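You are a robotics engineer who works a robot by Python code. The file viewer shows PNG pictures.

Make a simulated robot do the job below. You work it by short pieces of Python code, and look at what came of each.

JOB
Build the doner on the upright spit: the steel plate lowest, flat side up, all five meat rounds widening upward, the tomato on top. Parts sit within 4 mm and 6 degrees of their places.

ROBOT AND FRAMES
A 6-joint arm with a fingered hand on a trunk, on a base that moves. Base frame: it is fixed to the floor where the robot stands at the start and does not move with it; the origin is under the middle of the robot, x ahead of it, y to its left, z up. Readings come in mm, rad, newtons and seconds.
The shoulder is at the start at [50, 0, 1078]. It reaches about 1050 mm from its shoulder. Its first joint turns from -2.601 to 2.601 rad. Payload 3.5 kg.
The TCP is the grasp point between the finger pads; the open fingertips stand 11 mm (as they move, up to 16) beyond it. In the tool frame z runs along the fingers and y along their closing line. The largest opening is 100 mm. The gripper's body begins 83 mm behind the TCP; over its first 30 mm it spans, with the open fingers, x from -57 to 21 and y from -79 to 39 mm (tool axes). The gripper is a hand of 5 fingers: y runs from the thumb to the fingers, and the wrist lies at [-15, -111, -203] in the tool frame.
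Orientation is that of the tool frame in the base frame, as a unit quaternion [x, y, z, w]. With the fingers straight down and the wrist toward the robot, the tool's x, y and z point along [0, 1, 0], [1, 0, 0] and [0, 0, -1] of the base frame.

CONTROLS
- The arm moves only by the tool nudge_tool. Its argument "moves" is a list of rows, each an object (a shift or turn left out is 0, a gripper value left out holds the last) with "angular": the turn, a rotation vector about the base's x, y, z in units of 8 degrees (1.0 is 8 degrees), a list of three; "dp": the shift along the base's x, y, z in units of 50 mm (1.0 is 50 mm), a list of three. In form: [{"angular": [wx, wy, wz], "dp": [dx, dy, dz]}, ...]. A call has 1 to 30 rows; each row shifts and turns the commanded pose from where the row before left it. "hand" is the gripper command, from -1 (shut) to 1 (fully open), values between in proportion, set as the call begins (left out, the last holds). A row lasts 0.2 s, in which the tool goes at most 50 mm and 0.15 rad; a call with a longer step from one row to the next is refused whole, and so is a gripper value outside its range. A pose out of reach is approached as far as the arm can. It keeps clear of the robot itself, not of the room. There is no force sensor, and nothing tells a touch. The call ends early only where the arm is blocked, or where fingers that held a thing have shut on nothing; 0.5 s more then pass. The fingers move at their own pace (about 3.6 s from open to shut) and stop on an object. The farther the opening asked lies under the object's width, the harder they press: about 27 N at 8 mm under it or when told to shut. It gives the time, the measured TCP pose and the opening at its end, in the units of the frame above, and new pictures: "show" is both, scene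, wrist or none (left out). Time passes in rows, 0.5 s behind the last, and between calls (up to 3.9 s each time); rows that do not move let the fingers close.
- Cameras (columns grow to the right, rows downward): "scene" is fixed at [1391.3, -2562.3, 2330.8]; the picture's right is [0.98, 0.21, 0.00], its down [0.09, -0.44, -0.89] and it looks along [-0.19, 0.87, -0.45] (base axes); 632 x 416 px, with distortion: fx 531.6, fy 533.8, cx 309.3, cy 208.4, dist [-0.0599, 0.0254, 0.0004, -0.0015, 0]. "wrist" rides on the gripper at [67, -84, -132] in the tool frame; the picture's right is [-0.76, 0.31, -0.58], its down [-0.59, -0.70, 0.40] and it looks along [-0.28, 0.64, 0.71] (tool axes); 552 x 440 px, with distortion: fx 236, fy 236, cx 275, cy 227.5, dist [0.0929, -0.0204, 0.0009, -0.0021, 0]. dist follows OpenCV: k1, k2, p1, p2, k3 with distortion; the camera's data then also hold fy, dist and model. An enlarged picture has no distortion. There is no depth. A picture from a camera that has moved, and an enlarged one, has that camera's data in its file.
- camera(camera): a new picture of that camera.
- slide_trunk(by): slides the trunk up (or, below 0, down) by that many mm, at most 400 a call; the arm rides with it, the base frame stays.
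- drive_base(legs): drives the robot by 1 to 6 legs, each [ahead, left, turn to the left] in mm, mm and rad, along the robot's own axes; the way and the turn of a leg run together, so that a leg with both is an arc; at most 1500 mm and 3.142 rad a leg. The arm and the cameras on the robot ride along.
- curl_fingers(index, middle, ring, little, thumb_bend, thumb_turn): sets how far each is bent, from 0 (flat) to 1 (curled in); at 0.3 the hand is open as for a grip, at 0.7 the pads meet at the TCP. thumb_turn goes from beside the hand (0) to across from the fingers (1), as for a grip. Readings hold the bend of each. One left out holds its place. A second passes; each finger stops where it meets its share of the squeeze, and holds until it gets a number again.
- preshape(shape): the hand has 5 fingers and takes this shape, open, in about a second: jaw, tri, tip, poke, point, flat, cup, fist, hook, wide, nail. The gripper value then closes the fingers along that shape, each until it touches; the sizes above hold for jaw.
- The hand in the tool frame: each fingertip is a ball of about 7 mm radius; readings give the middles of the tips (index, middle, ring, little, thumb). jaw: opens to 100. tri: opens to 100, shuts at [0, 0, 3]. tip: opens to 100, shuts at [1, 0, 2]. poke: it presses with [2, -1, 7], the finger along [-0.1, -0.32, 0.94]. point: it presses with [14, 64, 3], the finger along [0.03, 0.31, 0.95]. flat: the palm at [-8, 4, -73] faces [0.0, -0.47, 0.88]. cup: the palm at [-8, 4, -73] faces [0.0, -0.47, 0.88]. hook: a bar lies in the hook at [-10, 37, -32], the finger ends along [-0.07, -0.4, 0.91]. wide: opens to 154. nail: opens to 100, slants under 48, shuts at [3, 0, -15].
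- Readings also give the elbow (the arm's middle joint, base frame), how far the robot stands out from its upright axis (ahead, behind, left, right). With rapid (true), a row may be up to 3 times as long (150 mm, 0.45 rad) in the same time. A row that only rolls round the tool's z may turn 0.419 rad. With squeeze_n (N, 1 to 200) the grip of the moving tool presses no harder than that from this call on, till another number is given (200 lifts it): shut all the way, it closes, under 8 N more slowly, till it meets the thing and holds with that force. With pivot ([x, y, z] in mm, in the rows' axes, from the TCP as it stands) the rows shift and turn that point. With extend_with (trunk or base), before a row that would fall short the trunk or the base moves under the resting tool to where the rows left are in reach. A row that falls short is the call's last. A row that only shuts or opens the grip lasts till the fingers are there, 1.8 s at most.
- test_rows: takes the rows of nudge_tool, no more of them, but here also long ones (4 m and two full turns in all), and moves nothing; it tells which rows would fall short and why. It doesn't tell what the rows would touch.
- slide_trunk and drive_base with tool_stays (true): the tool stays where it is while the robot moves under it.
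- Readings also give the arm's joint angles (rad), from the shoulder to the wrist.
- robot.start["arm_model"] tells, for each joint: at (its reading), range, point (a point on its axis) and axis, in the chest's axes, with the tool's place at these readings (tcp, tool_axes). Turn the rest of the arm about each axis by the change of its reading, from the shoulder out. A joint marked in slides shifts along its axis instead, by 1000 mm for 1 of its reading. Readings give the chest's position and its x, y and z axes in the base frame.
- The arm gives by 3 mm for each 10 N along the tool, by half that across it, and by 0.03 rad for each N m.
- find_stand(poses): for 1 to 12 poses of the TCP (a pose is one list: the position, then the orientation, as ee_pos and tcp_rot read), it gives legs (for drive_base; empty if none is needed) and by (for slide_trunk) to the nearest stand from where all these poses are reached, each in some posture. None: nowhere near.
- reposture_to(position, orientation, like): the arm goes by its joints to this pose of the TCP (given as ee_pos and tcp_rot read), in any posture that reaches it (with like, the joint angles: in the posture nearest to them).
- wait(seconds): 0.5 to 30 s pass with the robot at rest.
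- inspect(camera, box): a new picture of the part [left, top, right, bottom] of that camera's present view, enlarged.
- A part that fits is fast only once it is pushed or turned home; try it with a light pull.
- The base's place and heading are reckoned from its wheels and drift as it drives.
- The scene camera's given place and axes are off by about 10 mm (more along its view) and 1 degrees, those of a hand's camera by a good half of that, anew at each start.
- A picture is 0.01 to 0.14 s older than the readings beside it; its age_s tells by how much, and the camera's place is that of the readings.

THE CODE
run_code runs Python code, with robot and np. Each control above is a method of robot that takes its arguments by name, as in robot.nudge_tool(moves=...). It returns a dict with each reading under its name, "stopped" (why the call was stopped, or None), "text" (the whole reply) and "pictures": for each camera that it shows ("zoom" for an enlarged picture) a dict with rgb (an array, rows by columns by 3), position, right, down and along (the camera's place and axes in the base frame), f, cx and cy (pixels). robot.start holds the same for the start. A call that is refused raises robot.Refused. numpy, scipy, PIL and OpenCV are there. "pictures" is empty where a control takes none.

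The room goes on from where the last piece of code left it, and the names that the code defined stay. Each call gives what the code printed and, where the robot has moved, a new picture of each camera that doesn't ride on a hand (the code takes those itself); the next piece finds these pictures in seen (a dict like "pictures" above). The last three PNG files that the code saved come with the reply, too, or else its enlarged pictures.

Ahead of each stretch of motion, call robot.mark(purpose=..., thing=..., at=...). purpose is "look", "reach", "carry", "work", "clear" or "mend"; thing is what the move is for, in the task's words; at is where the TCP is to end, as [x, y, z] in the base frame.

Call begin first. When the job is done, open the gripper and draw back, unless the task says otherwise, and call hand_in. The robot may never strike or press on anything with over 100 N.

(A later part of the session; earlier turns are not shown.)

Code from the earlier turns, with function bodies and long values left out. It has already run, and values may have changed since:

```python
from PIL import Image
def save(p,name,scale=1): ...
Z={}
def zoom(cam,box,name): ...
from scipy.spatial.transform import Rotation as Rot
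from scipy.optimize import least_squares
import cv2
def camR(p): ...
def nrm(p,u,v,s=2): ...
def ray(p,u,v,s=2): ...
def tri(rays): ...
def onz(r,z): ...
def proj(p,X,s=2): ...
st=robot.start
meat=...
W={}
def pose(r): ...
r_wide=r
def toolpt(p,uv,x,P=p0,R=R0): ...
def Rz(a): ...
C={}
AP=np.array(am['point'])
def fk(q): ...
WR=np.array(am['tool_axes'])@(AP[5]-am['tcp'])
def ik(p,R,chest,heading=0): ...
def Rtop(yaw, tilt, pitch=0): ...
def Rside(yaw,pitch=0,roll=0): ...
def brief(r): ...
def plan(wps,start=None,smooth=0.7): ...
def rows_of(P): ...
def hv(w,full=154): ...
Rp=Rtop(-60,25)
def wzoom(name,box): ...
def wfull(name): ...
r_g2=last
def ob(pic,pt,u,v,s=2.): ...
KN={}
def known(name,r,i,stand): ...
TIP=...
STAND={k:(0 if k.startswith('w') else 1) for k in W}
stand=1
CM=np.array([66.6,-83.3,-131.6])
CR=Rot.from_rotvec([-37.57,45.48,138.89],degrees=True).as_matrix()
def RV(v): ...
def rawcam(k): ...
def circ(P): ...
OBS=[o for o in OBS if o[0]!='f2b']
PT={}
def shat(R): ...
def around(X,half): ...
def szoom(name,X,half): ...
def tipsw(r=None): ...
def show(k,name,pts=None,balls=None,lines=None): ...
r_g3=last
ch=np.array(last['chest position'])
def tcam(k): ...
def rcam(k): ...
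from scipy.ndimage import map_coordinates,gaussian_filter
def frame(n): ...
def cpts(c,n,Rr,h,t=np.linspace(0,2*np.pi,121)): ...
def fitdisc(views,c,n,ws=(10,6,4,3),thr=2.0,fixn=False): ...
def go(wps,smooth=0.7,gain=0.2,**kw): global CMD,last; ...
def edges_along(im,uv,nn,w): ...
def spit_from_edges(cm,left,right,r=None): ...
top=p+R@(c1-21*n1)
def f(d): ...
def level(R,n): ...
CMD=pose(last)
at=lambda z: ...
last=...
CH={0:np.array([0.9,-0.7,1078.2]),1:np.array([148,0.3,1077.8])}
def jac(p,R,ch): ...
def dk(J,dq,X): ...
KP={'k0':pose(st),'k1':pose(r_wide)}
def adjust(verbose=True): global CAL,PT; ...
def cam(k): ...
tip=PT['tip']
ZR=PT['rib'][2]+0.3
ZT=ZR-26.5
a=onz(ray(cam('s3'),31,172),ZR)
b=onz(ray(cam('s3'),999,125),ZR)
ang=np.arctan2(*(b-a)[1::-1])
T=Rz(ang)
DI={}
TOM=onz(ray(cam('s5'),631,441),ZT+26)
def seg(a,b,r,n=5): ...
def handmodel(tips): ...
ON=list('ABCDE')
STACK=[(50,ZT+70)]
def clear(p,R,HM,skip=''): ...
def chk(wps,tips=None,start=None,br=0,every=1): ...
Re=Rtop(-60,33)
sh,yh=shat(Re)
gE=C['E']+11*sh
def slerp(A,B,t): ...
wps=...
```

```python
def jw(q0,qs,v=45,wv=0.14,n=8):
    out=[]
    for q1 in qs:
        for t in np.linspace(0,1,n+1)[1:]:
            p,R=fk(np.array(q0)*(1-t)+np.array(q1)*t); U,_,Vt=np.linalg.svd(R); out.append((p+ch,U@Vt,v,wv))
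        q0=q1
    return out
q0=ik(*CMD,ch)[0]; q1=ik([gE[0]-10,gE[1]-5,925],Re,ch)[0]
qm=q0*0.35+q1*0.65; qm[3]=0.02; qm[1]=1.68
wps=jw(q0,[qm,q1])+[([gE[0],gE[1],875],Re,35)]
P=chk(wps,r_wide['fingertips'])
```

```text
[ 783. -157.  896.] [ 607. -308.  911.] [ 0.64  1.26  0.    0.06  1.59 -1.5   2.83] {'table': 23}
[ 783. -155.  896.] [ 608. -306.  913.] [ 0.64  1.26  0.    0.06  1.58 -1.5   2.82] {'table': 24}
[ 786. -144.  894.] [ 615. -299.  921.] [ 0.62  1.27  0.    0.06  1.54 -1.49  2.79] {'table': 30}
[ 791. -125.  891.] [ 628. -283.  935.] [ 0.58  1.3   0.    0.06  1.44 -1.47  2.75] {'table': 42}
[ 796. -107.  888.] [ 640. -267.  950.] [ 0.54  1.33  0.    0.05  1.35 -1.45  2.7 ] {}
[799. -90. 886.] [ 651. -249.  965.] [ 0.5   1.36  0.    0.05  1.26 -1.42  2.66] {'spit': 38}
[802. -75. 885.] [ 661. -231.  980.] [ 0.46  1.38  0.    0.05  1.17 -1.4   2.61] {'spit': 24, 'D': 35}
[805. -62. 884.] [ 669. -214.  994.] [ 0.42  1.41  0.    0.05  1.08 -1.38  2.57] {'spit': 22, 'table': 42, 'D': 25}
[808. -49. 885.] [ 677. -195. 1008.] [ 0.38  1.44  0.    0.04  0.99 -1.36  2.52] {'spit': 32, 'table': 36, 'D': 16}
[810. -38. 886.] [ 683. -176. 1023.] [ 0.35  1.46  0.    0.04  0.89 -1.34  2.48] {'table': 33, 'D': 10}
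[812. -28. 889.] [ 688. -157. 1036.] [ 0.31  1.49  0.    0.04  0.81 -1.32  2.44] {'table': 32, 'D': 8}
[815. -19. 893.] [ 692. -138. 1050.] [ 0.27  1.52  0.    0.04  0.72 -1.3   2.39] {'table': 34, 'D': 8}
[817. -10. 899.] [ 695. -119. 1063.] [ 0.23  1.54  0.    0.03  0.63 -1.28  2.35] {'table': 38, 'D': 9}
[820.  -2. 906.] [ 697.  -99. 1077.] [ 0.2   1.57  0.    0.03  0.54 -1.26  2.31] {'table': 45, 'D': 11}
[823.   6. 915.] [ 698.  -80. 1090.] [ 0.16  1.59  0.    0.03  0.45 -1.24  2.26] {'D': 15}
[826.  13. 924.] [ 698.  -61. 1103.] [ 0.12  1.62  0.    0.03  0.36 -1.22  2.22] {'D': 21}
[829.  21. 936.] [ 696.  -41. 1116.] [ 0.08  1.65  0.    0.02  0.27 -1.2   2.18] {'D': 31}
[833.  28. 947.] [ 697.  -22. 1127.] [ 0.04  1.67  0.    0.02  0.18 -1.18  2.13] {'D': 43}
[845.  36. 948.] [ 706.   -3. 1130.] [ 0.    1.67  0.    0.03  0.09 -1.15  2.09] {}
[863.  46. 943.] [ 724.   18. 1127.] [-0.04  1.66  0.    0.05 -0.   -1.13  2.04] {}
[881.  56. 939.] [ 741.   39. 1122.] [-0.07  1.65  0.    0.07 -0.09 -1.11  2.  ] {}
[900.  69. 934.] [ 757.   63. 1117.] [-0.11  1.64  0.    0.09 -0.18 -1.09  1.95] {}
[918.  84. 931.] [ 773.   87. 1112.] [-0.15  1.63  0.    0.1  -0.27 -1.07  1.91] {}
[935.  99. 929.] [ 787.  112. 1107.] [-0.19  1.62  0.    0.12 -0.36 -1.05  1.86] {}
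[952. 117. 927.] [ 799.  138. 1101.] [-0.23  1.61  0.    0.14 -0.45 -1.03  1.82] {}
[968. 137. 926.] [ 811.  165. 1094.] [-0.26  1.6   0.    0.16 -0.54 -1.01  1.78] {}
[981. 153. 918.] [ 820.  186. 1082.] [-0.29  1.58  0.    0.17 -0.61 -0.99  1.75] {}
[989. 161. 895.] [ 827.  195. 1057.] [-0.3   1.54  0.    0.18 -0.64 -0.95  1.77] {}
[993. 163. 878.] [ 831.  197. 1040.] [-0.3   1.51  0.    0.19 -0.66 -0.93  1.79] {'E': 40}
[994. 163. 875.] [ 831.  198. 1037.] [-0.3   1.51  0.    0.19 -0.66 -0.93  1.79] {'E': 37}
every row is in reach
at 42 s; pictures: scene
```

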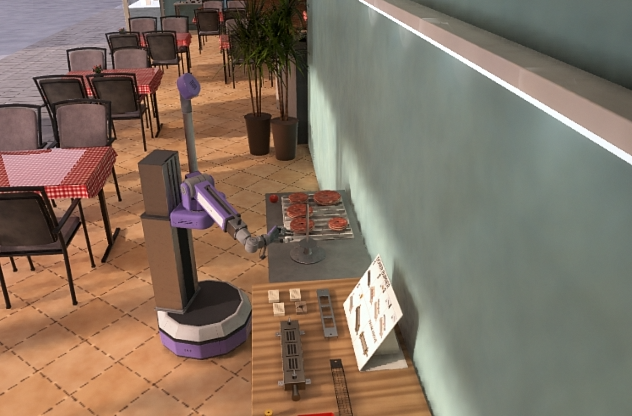

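```python
qm[1]=1.77; qm[3]=0.008; qm[5]=-1.28
wps=jw(q0,[qm,q1])+[([gE[0],gE[1],875],Re,35)]
P=chk(wps,r_wide['fingertips'],every=2)
HM=handmodel(r_wide['fingertips']); mc=min(min(clear(p,R,HM).values(),default=45) for p,R in P); print(mc,len(P))
if mc>=20:
    robot.mark(purpose='reach',thing='smallest meat round',at=[gE[0],gE[1],ZR+18])
    last=robot.preshape(shape='wide')
    r=go(wps,hand=hv(132))
    wzoom('e1',around(C['E'],140)); show('e1','a.png',[C['E']],tipsw(),[cpts(C['E'],[0,0,1],DI['E']/2,-3)]); print(proj(cam('e1'),C['E']))
    szoom('g14',C['E']+[0,0,10],24); show('g14','b.png',[C['E']],tipsw()); r_14=last
```

```text
[ 783. -157.  896.] [ 607. -308.  911.] [ 0.64  1.26  0.    0.06  1.59 -1.5   2.83] {'table': 23}
[ 786. -144.  897.] [ 615. -299.  922.] [ 0.62  1.28  0.    0.06  1.54 -1.49  2.79] {'table': 32}
[ 793. -105.  898.] [ 639. -267.  958.] [ 0.54  1.34  0.    0.05  1.36 -1.46  2.7 ] {}
[798. -72. 901.] [ 659. -233.  993.] [ 0.47  1.41  0.    0.04  1.17 -1.44  2.62] {'spit': 27, 'D': 42}
[801. -45. 906.] [ 673. -196. 1027.] [ 0.39  1.47  0.    0.04  1.   -1.41  2.53] {'spit': 39, 'D': 27}
[803. -22. 915.] [ 683. -158. 1060.] [ 0.31  1.54  0.    0.03  0.82 -1.38  2.44] {'D': 22}
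[805.  -4. 929.] [ 687. -119. 1092.] [ 0.24  1.6   0.    0.03  0.64 -1.35  2.35] {'D': 26}
[806.  11. 947.] [ 687.  -81. 1124.] [ 0.16  1.66  0.    0.02  0.46 -1.33  2.27] {'D': 38}
[808.  24. 972.] [ 681.  -42. 1155.] [ 0.09  1.73  0.    0.01  0.28 -1.3   2.18] {}
[824.  38. 985.] [ 690.   -3. 1170.] [ 0.    1.75  0.    0.02  0.09 -1.26  2.09] {}
[867.  55. 969.] [ 730.   40. 1155.] [-0.07  1.71  0.    0.06 -0.09 -1.19  2.  ] {}
[909.  81. 953.] [ 766.   86. 1135.] [-0.15  1.67  0.    0.1  -0.27 -1.12  1.91] {}
[949. 116. 939.] [ 797.  139. 1112.] [-0.23  1.63  0.    0.14 -0.45 -1.05  1.82] {}
[981. 153. 920.] [ 820.  186. 1083.] [-0.29  1.58  0.    0.17 -0.61 -0.99  1.75] {}
[993. 163. 878.] [ 831.  197. 1040.] [-0.3   1.51  0.    0.19 -0.66 -0.93  1.79] {'E': 40}
[994. 163. 875.] [ 831.  198. 1037.] [-0.3   1.51  0.    0.19 -0.66 -0.93  1.79] {'E': 37}
every row is in reach
22 30
29 rows; off [0.38 0.11 2.1 ] [-0.18  0.36  0.08]
t 50.3 stopped None pos [994.0, 163.2, 877.1] rot [0.927, 0.249, 0.271, -0.073] w 132.1 
 bend [0.21, 0.21, 0.19, 0.09, 0.0, 1.0] tips [[5.7, 70.7, -11.2], [-11.3, 72.9, -7.6], [-27.2, 74.4, -10.0], [-43.8, 68.1, -33.0], [0.1, -74.9, -5.2]] 
 q [-0.3, 1.517, 0.0, 0.187, -0.653, -0.942, 1.778] chest [148.2, 0.6, 1078.3]
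[[538.74 452.71]]
at 50 s; pictures: scene, a.png, b.png
```

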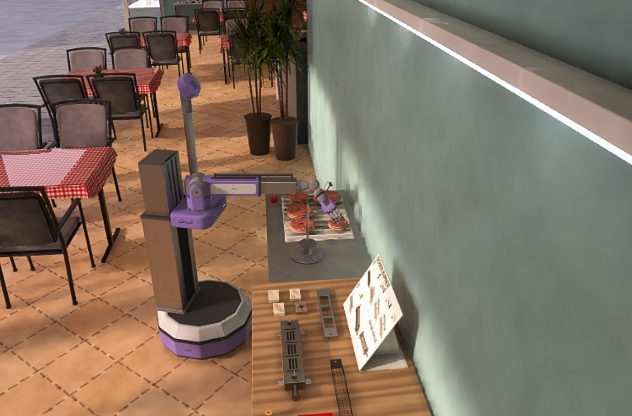

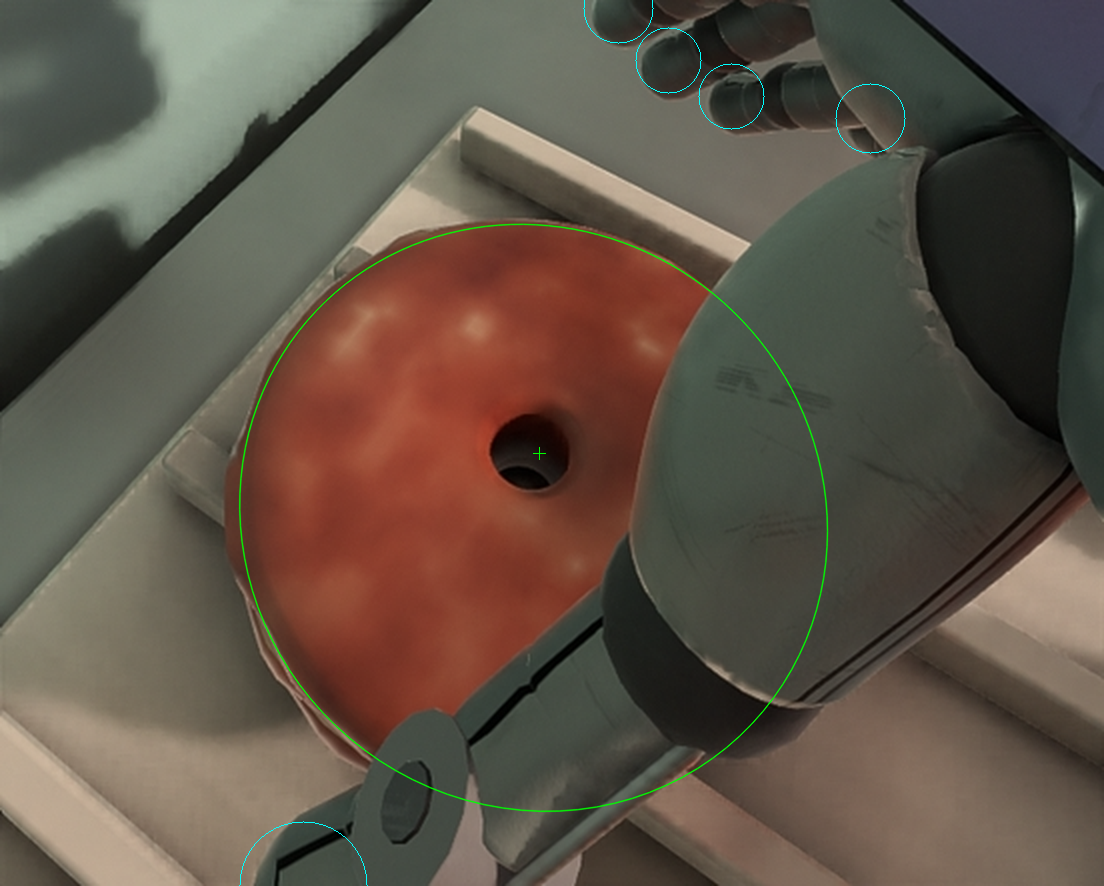

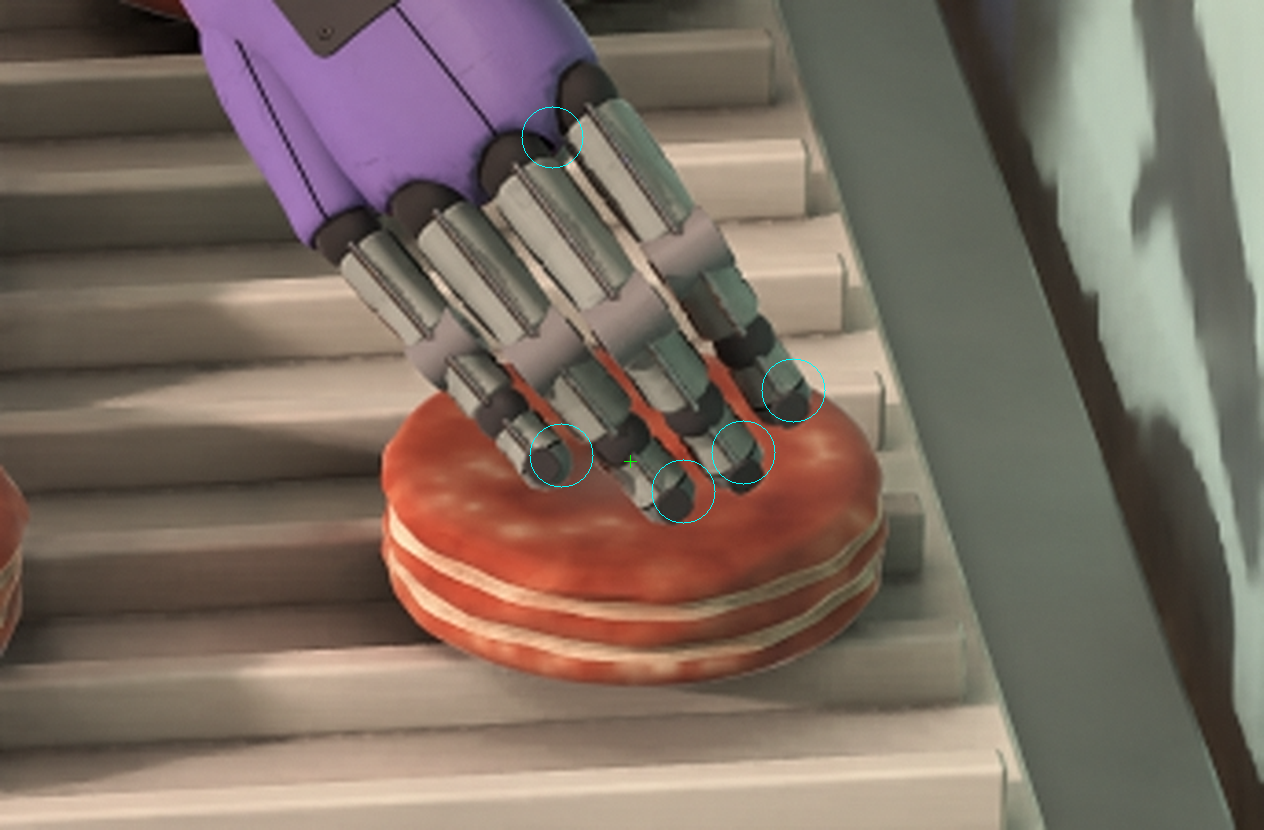

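```python
ob('e1','E',530,452.5,3); adjust(False); tip=PT['tip']; print(PT['E'],tip,PT['rib'],CAL['dq'])
def true_of(X,pr=None):
    pr=pr or pose(last); return dk(jac(*pr,CH[stand]),CAL['dq'],np.array(X,float))[0]
def read_of(X,pr=None): return 2*np.array(X,float)-true_of(X,pr)
Er=onz(ray(rcam('e1'),530,452.5),read_of(PT['E'])[2]); zr=read_of(PT['rib'])[2]+0.3; print(Er,read_of(PT['E']),zr)
print(circ([onz(ray(rcam('e1'),*uv),zr+26) for uv in [(520,219),(420,229),(300,315),(228,480),(226,540),(290,680),(370,755),(640,248),(710,289)]]))
print(circ([onz(ray(rcam('e1'),*uv),Er[2]) for uv in [(490,452),(570,453),(530,414),(531,491)]]))
g=Er+11*sh+0.5*yh; g[2]=zr+18
r=go([(g,Re,20)],hand=hv(126))
wzoom('e2',around(Er,150)); show('e2','a.png',None,true_of(tipsw()))
```

```text
[984.72 158.94 836.19] [ 864.53 -136.79 1093.15] [1079.01   88.22  807.49] [-0.32 -1.79 -2.59 -1.25 -0.57 -0.46]
[987.6  160.06 837.44] [987.69 159.92 837.44] 809.0617034609892
(array([988.63, 159.66,  57.  ]), np.float64(0.8644137068817201))
(array([987.75, 159.9 ,   7.75]), np.float64(0.043270250084484374))
6 rows; off [ 1.42 -1.02  0.24] [-0.18  0.36  0.08]
t 51.9 stopped None pos [998.8, 164.1, 827.3] rot [0.927, 0.249, 0.271, -0.073] w 126.0 
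 bend [0.23, 0.23, 0.21, 0.14, 0.0, 1.0] tips [[6.0, 68.6, -7.7], [-11.4, 70.0, -3.2], [-27.5, 70.7, -9.1], [-43.4, 65.9, -30.0], [0.0, -70.8, -3.6]] 
 q [-0.302, 1.443, 0.0, 0.197, -0.689, -0.885, 1.836] chest [148.2, 0.6, 1078.3]
at 52 s; pictures: scene, a.png
```

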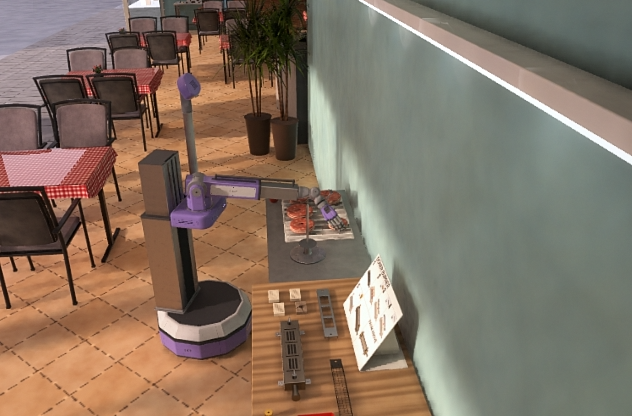

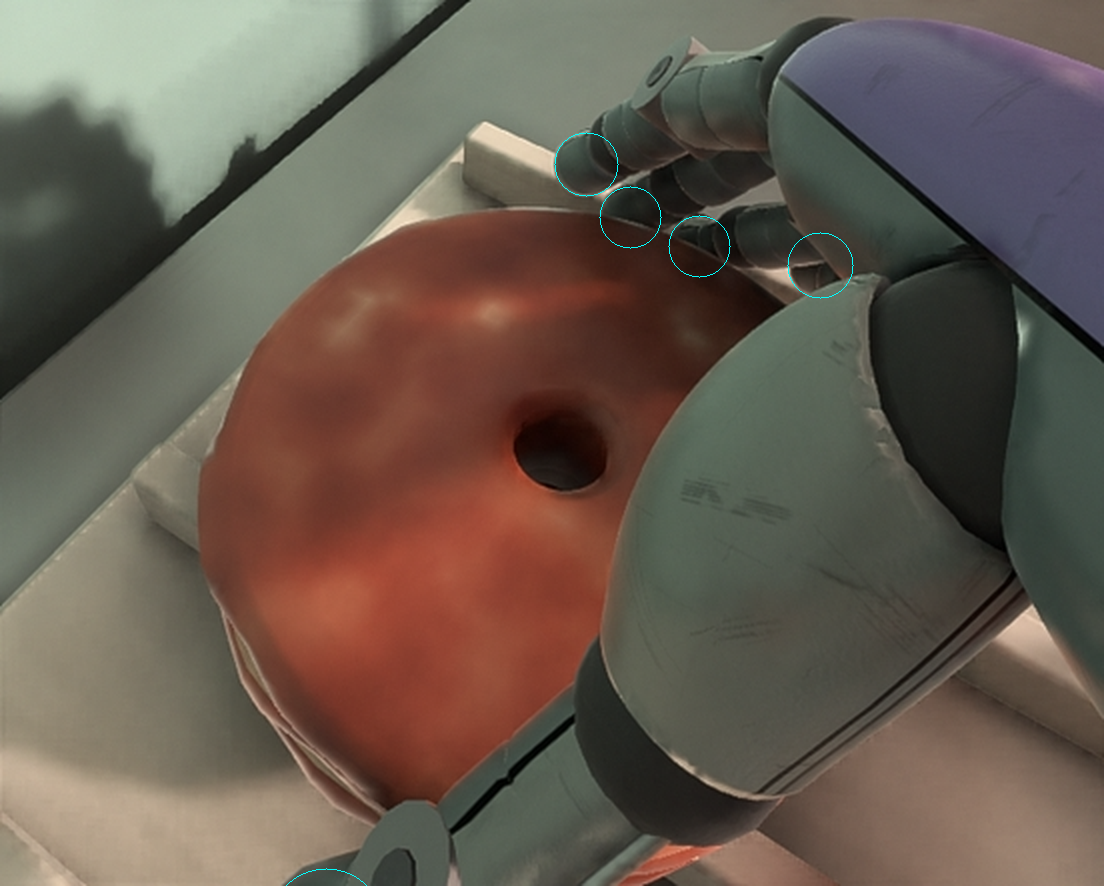

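```python
def redness(rgb):
    f=gaussian_filter(rgb.astype(float),(0.7,0.7,0)); return (f[...,0]-f[...,1])/(f[...,0]+f[...,1]+12)
def contour_edges(cm,X,w,kind):
    uv=proj(cm,X,1); tg=np.roll(uv,-2,0)-np.roll(uv,2,0); nn=np.c_[tg[:,1],-tg[:,0]]; nn/=np.linalg.norm(nn,axis=1)[:,None]
    nn*=np.sign(((uv-uv.mean(0))*nn).sum(1))[:,None]
    im=redness(cm['rgb']) if kind=='rim' else -np.log(gaussian_filter(cm['rgb'][...,0].astype(float),0.7)+15)
    s=np.arange(-w,w+.01,.2); q=uv[:,None]+nn[:,None]*s[None,:,None]
    g=-np.gradient(map_coordinates(im,[q[...,1],q[...,0]],order=3,mode='nearest'),.2,axis=1); j=g.argmax(1); e=q[np.arange(len(X)),j]
    ok=(g.max(1)>0.03)&(j>0)&(j<len(s)-1)&(e[:,0]>2)&(e[:,1]>2)&(e[:,0]<im.shape[1]-3)&(e[:,1]<im.shape[0]-3)
    return e,nn,ok
def make_ref(k,c,Rr):
    cm=rcam(k); p,R=W[k]; t=np.linspace(0,2*np.pi,150,endpoint=False); out=[]
    for kind,rr,h,w in (('hole',7.75,0,8),('rim',Rr,-2.5,12)):
        X=cpts(c,[0,0,1],rr,h,t[::3] if kind=='hole' else t); e,nn,ok=contour_edges(cm,X,w,kind)
        Y=np.array([onz(ray(cm,*uv,s=1),c[2]+h) for uv in e])
        if kind=='hole':
            s=least_squares(lambda x:np.linalg.norm(Y[ok,:2]-x[:2],axis=1)-x[2],[*c[:2],rr],loss='cauchy',f_scale=0.2); c=np.r_[s.x[:2],c[2]]; print('hole',s.x); X=cpts(c,[0,0,1],s.x[2],h,t[::3])
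        ok&=np.abs(np.linalg.norm(Y[:,:2]-c[:2],axis=1)-rr)<(0.8 if kind=='hole' else 2.5)
        X[ok]=Y[ok]; out.append((kind,(X-p)@R,ok))
    return dict(c=(c-p)@R,n=R[2].copy(),cont=out,x=np.zeros(6))
def track(ref,k,name=None):
    cm=tcam(k); x=ref['x'].copy(); c=ref['c']; mv=lambda X,x:(X-c)@RV(x[3:]/57.3).T+c+x[:3]
    for w in (20,12,6,4,3):
        E=[(X,*contour_edges(cm,mv(X,x),w,kind),ok0) for kind,X,ok0 in ref['cont']]
        def f(x): return np.concatenate([((proj(cm,mv(X,x),1)-e)*nn).sum(1)[ok&ok0] for X,e,nn,ok,ok0 in E]+[[x[3:]@ref['n']*0.3]])
        s=least_squares(f,x,loss='cauchy',f_scale=w/7); x=s.x
    ref['x']=x; c1=c+x[:3]; n1=RV(x[3:]/57.3)@ref['n']; p,R=W[k]
    print(k,'moved in hand',x,'inliers',int((np.abs(s.fun)<0.7).sum()),len(s.fun),'| hole',p+R@c1,'lean deg',57.3*(R@n1)[:2])
    if name:
        im=np.array(Image.fromarray(Z[k]['rgb']).resize((Z[k]['rgb'].shape[1]*2,Z[k]['rgb'].shape[0]*2),Image.LANCZOS))
        for X,e,nn,ok,ok0 in E:
            for u,v in proj(cm,mv(X,x))[ok0]: cv2.circle(im,(int(round(u)),int(round(v))),1,(0,255,0),-1)
        Image.fromarray(im).save(name)
    return c1,n1
ref=make_ref('e2',Er,57)
last=robot.nudge_tool(moves=[{}],hand=hv(96),squeeze_n=20); brief(last)
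wzoom('e3',around(Er,150)); track(ref,'e3','a.png')
robot.mark(purpose='carry',thing='smallest meat round',at=[876,-130,871])
r=go([(g+[0,0,15],Re,10)])
wzoom('e4',around(Er+[0,0,15],150)); c1,n1=track(ref,'e4','b.png')
szoom('g15',C['E']+[0,0,10],24); show('g15','c.png',None,true_of(tipsw()))
```

```text
hole [987.9  158.89   7.48]
t 53.3 stopped None pos [999.1, 164.0, 828.4] rot [0.927, 0.25, 0.271, -0.07] w 104.7 
 bend [0.28, 0.29, 0.27, 0.34, 0.18, 0.97] tips [[6.4, 58.9, -0.9], [-10.8, 58.5, 3.0], [-28.1, 61.4, -0.4], [-42.7, 51.1, -18.8], [2.0, -61.3, 0.5]] 
 q [-0.302, 1.443, 0.0, 0.195, -0.695, -0.885, 1.838] chest [147.8, 0.6, 1078.4]
e3 moved in hand [ 0.75 -2.    1.94  0.32  0.2   0.48] inliers 108 122 | hole [988.63 161.41 837.3 ] lean deg [-0.   -0.21]
5 rows; off [0.62 0.38 0.24] [-0.19 -0.02  0.05]
t 54.8 stopped None pos [998.0, 165.5, 842.3] rot [0.926, 0.249, 0.274, -0.072] w 103.0 
 bend [0.28, 0.28, 0.27, 0.35, 0.25, 0.98] tips [[6.4, 58.9, -0.9], [-11.2, 60.8, 3.3], [-26.2, 62.7, -1.4], [-44.1, 49.2, -18.2], [1.2, -59.9, 1.9]] 
 q [-0.302, 1.463, 0.0, 0.192, -0.684, -0.894, 1.829] chest [148.5, 0.7, 1078.3]
e4 moved in hand [-0.47 -0.48  2.64  0.6  -0.96 -0.84] inliers 109 121 | hole [987.7  161.23 849.9 ] lean deg [0.47 0.46]
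at 55 s; pictures: scene, a.png, b.png, c.png
```

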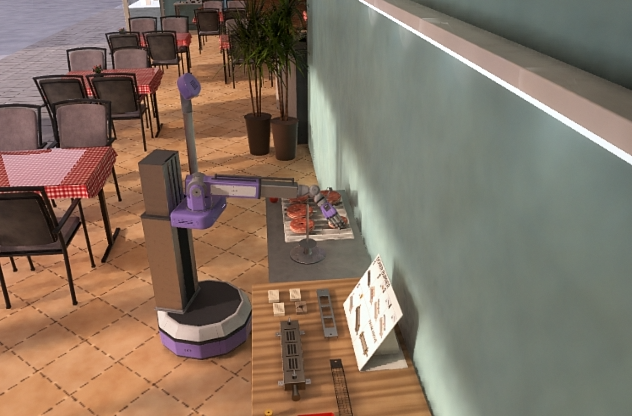

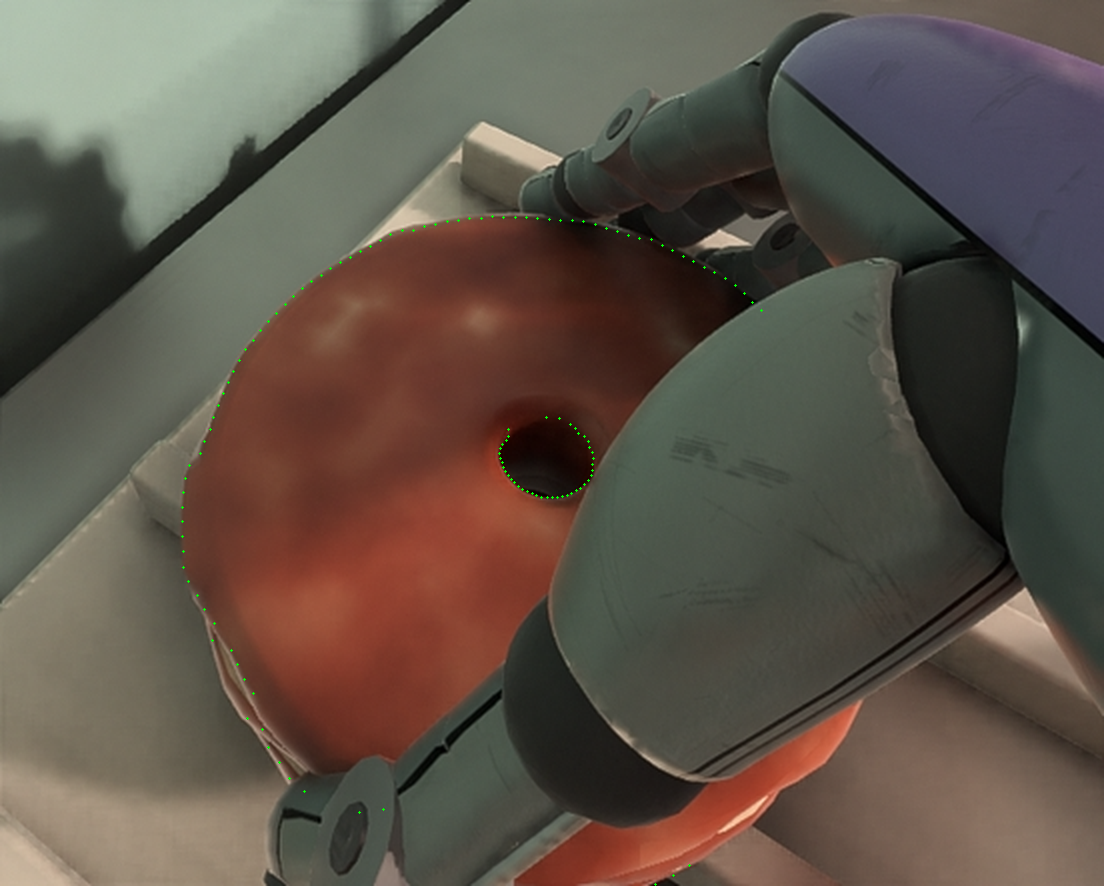

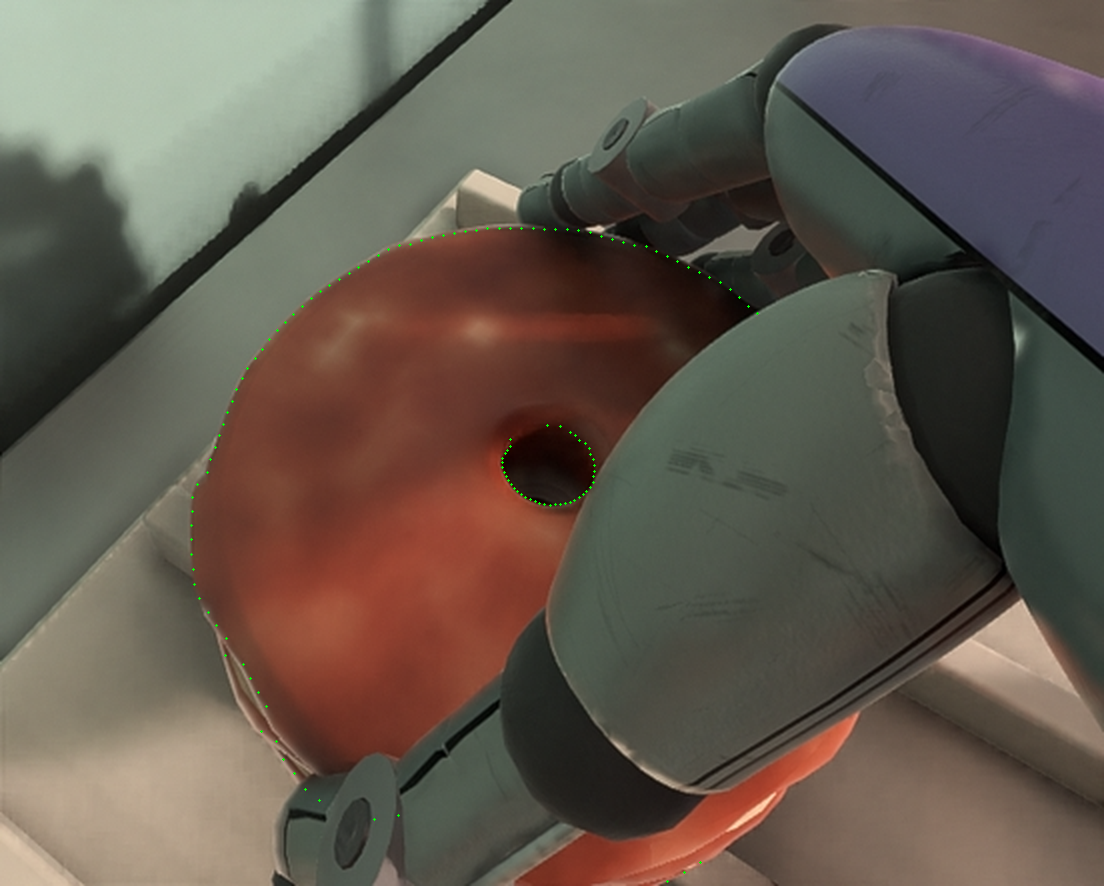

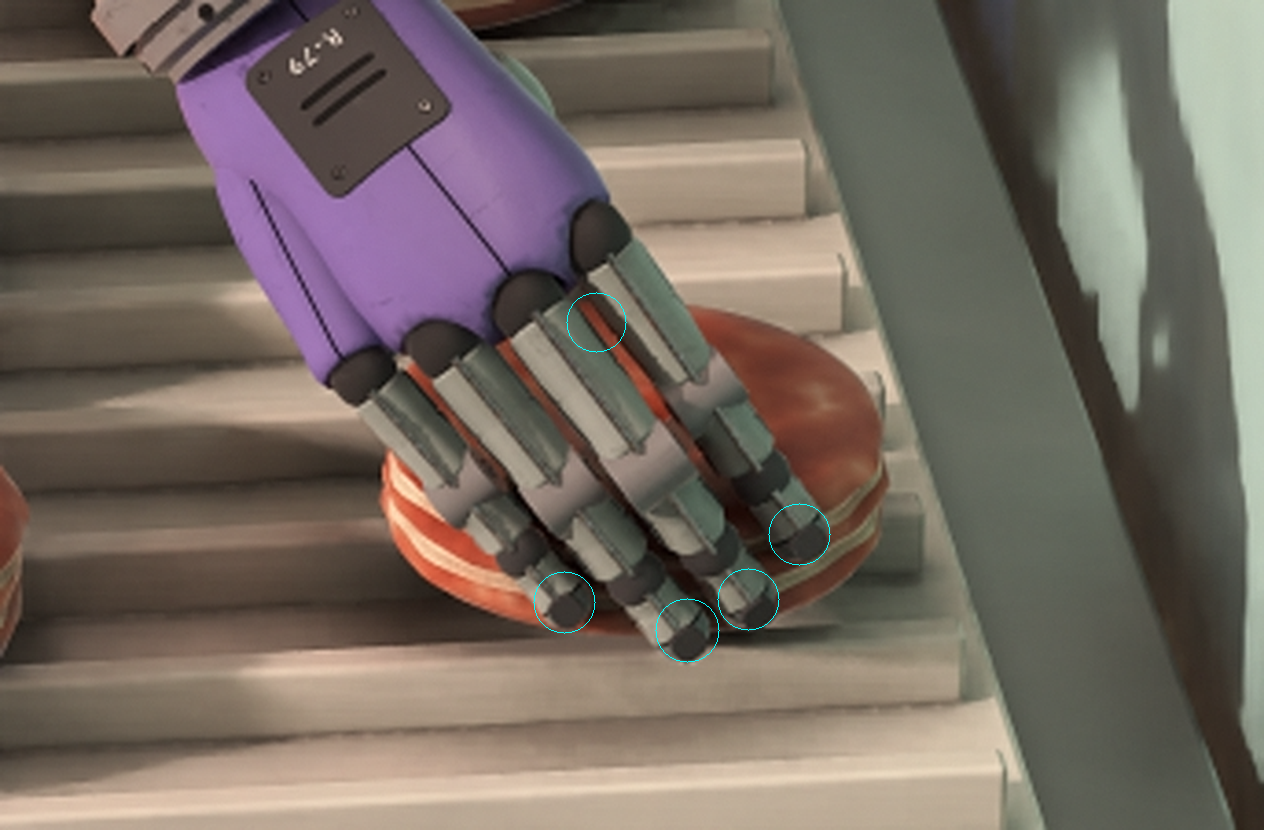

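```python
def spit_read(R,z=1100): return read_of([tip[0],tip[1],z],(np.array([tip[0],tip[1],z]),R))
sp=spit_read(Re,tip[2]); print(sp)
tg=sp+[0,0,30+15]-Re@c1
r=go([(g+[-2,-3,45],Re,20),([950,70,1110],Re,42),([915,-30,1148],Re,42),(tg,Re,32)])
wzoom('e5',around(pose(last)[0]+Re@c1,150)); c1,n1=track(ref,'e5','a.png')
p,R=pose(last); h=true_of(p+R@c1)
szoom('g16',tip+[0,0,25],24); show('g16','b.png',[tip,h],true_of(tipsw()),[cpts(h,R@n1,56.5,-3),cpts(h,R@n1,56,-25)])
```

```text
[ 867.02 -137.24 1095.31]
17 rows; off [-0.52 -1.75  0.67] [-0.06  0.02 -0.03]
t 59.5 stopped None pos [876.8, -134.7, 1133.4] rot [0.926, 0.248, 0.274, -0.073] w 103.5 
 bend [0.28, 0.29, 0.27, 0.32, 0.23, 0.98] tips [[6.5, 59.2, -1.0], [-11.2, 60.8, 3.3], [-27.0, 62.6, -2.2], [-43.1, 52.0, -20.6], [1.7, -59.3, 1.6]] 
 q [0.188, 1.963, 0.0, 0.089, -0.19, -1.145, 1.059] chest [146.9, 0.7, 1078.2]
e5 moved in hand [-0.81 -0.51  2.49  0.19 -2.09 -0.37] inliers 96 122 | hole [ 866.16 -139.13 1140.93] lean deg [1.44 0.96]
at 59 s; pictures: scene, a.png, b.png
```

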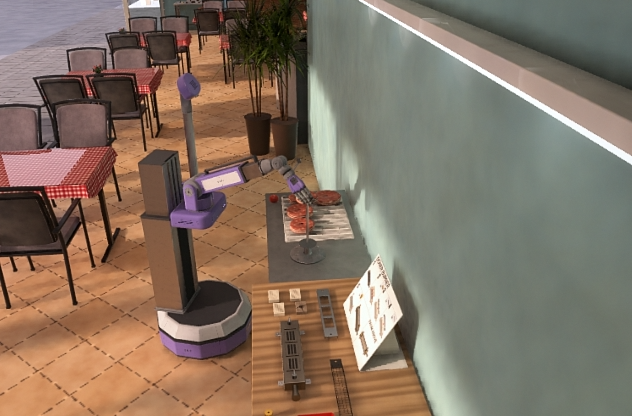

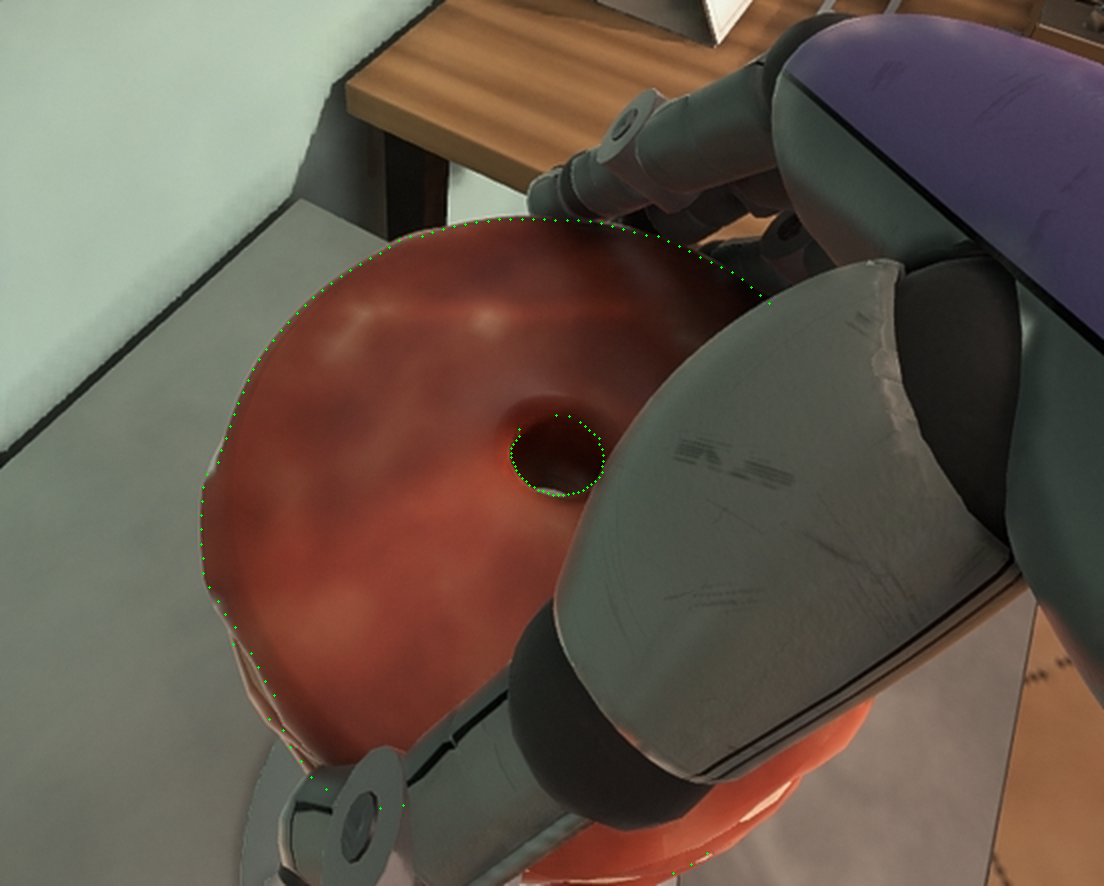

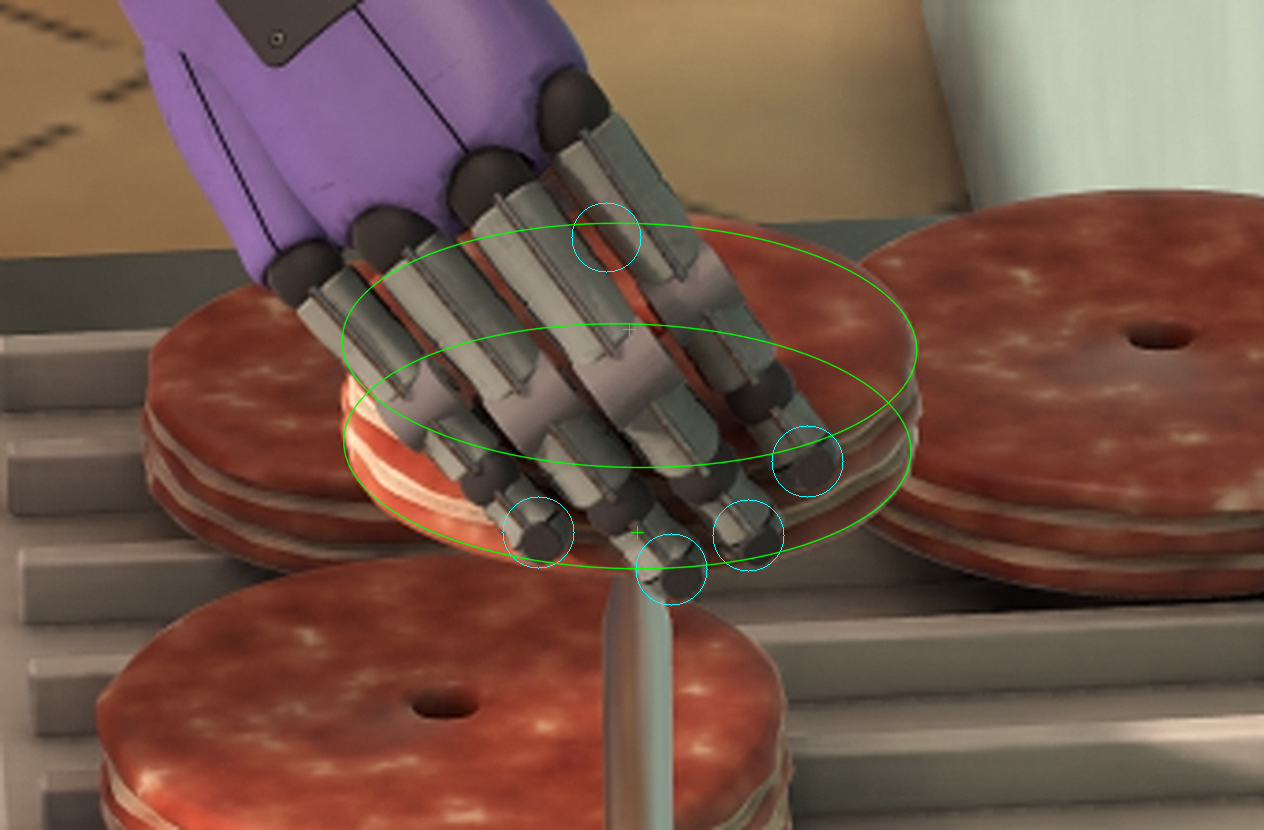

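```python
Rl=slerp(CMD[1],level(R,n1),0.6); cm_=c1-15*n1
spx=np.array([866.8,-136.6])
at=lambda z: np.r_[spx,z-15]-Rl@cm_
r=go([(at(1130),Rl,10),(at(1062),Rl,10)])
wzoom('e6',around(pose(last)[0]+Re@c1,150)); c2,n2=track(ref,'e6','a.png')
szoom('g17',tip+[0,0,-15],24); show('g17','b.png',[tip],true_of(tipsw()))
print(proj(rcam('e6'),np.r_[spx,1095.4]))
```

```text
11 rows; off [-0.4   0.99 -0.58] [-0.09  0.4  -0.03]
t 62.1 stopped None pos [877.3, -131.0, 1054.1] rot [0.925, 0.247, 0.279, -0.076] w 104.1 
 bend [0.28, 0.29, 0.28, 0.32, 0.22, 0.98] tips [[6.5, 59.2, -1.0], [-12.1, 58.8, 2.9], [-27.1, 60.4, -1.9], [-43.1, 52.0, -20.6], [-1.2, -60.5, 2.1]] 
 q [0.19, 1.827, 0.0, 0.063, -0.195, -1.007, 1.094] chest [147.0, 0.7, 1078.2]
e6 moved in hand [-1.39 -0.92  2.63  0.09 -2.08 -0.96] inliers 88 109 | hole [ 866.04 -135.34 1061.06] lean deg [0.76 0.81]
[[585.19 325.73]]
at 62 s; pictures: scene, a.png, b.png
```

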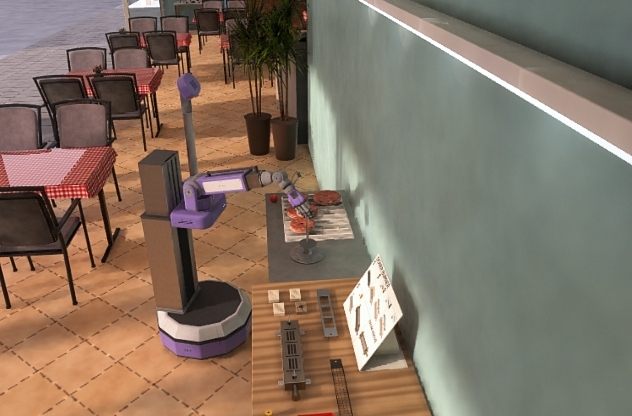

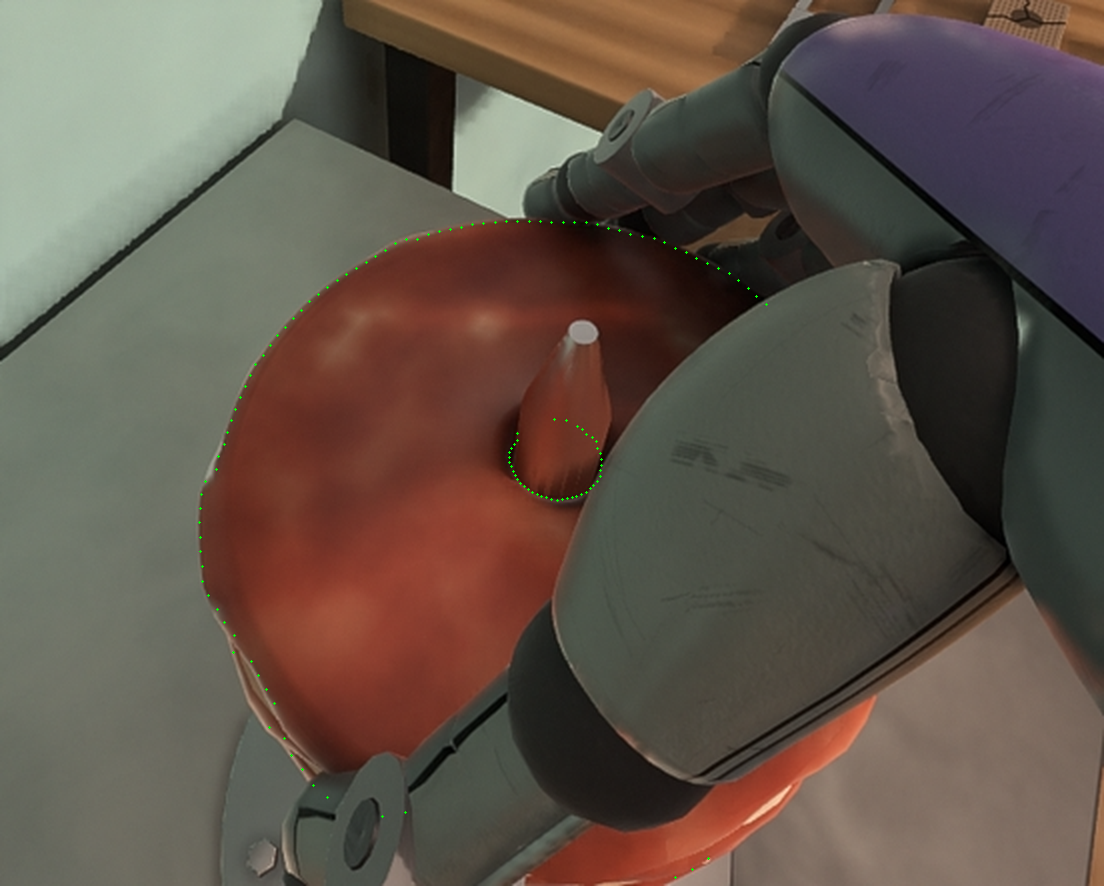

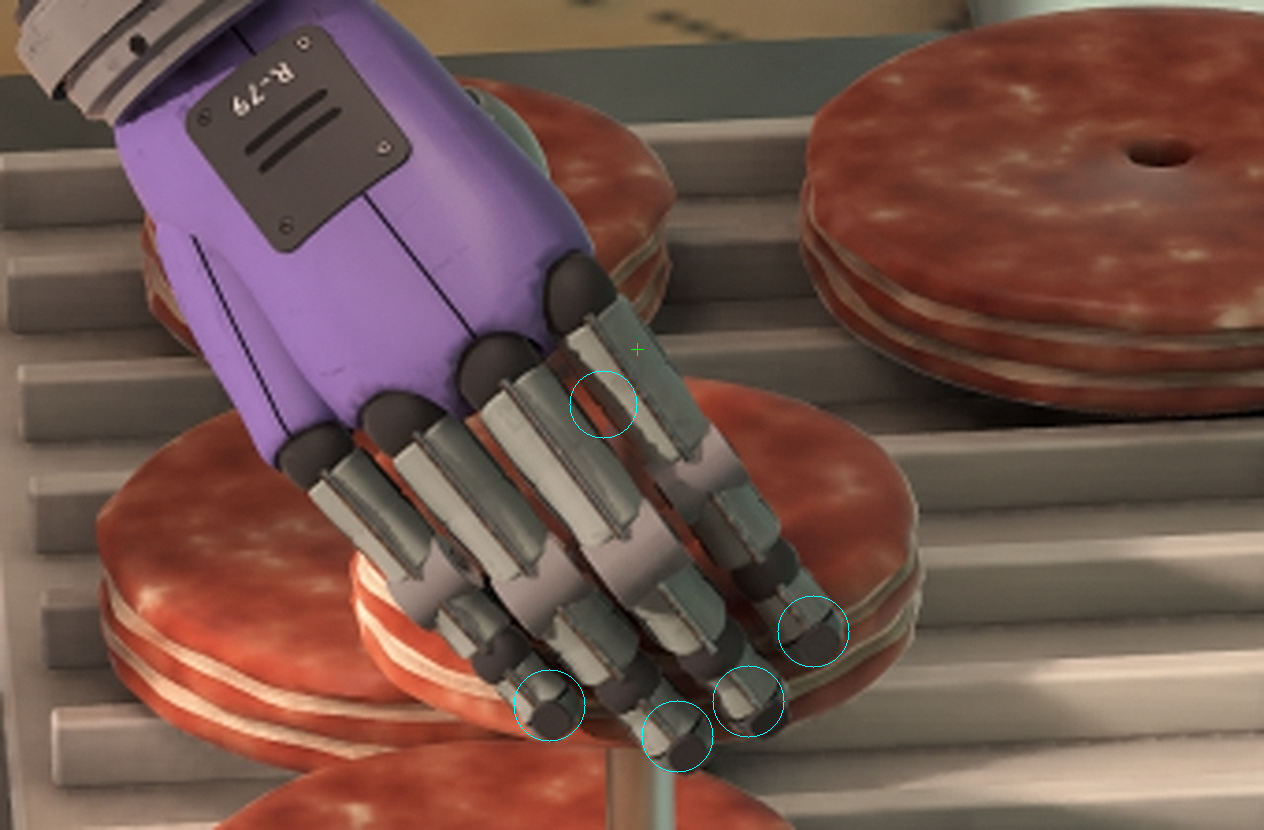

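```python
ob('e6','tip',583,332,2)
r=go([(at(1000),Rl,16),(at(895),Rl,26),(at(882),Rl,9)])
wzoom('e7',around(pose(last)[0]+Re@c1,150)); c2,n2=track(ref,'e7','a.png')
szoom('g18',tip+[0,0,-200],30); show('g18','b.png',[tip],true_of(tipsw()))
```

```text
13 rows; off [ 0.8  -0.51  1.32] [-0.23  0.22  0.17]
t 65.2 stopped None pos [878.5, -132.5, 876.0] rot [0.924, 0.249, 0.28, -0.075] w 103.3 
 bend [0.29, 0.29, 0.29, 0.32, 0.19, 0.98] tips [[6.3, 58.7, -1.1], [-12.1, 58.8, 2.9], [-27.3, 60.4, -2.0], [-43.1, 52.0, -20.6], [-0.2, -60.3, 0.9]] 
 q [0.188, 1.492, 0.0, 0.047, -0.265, -0.677, 1.196] chest [146.8, 0.4, 1078.2]
e7 moved in hand [-1.22 -1.44  2.66  0.25 -1.48 -0.85] inliers 86 102 | hole [ 867.11 -136.33  883.01] lean deg [0.16 0.47]
at 65 s; pictures: scene, a.png, b.png
```

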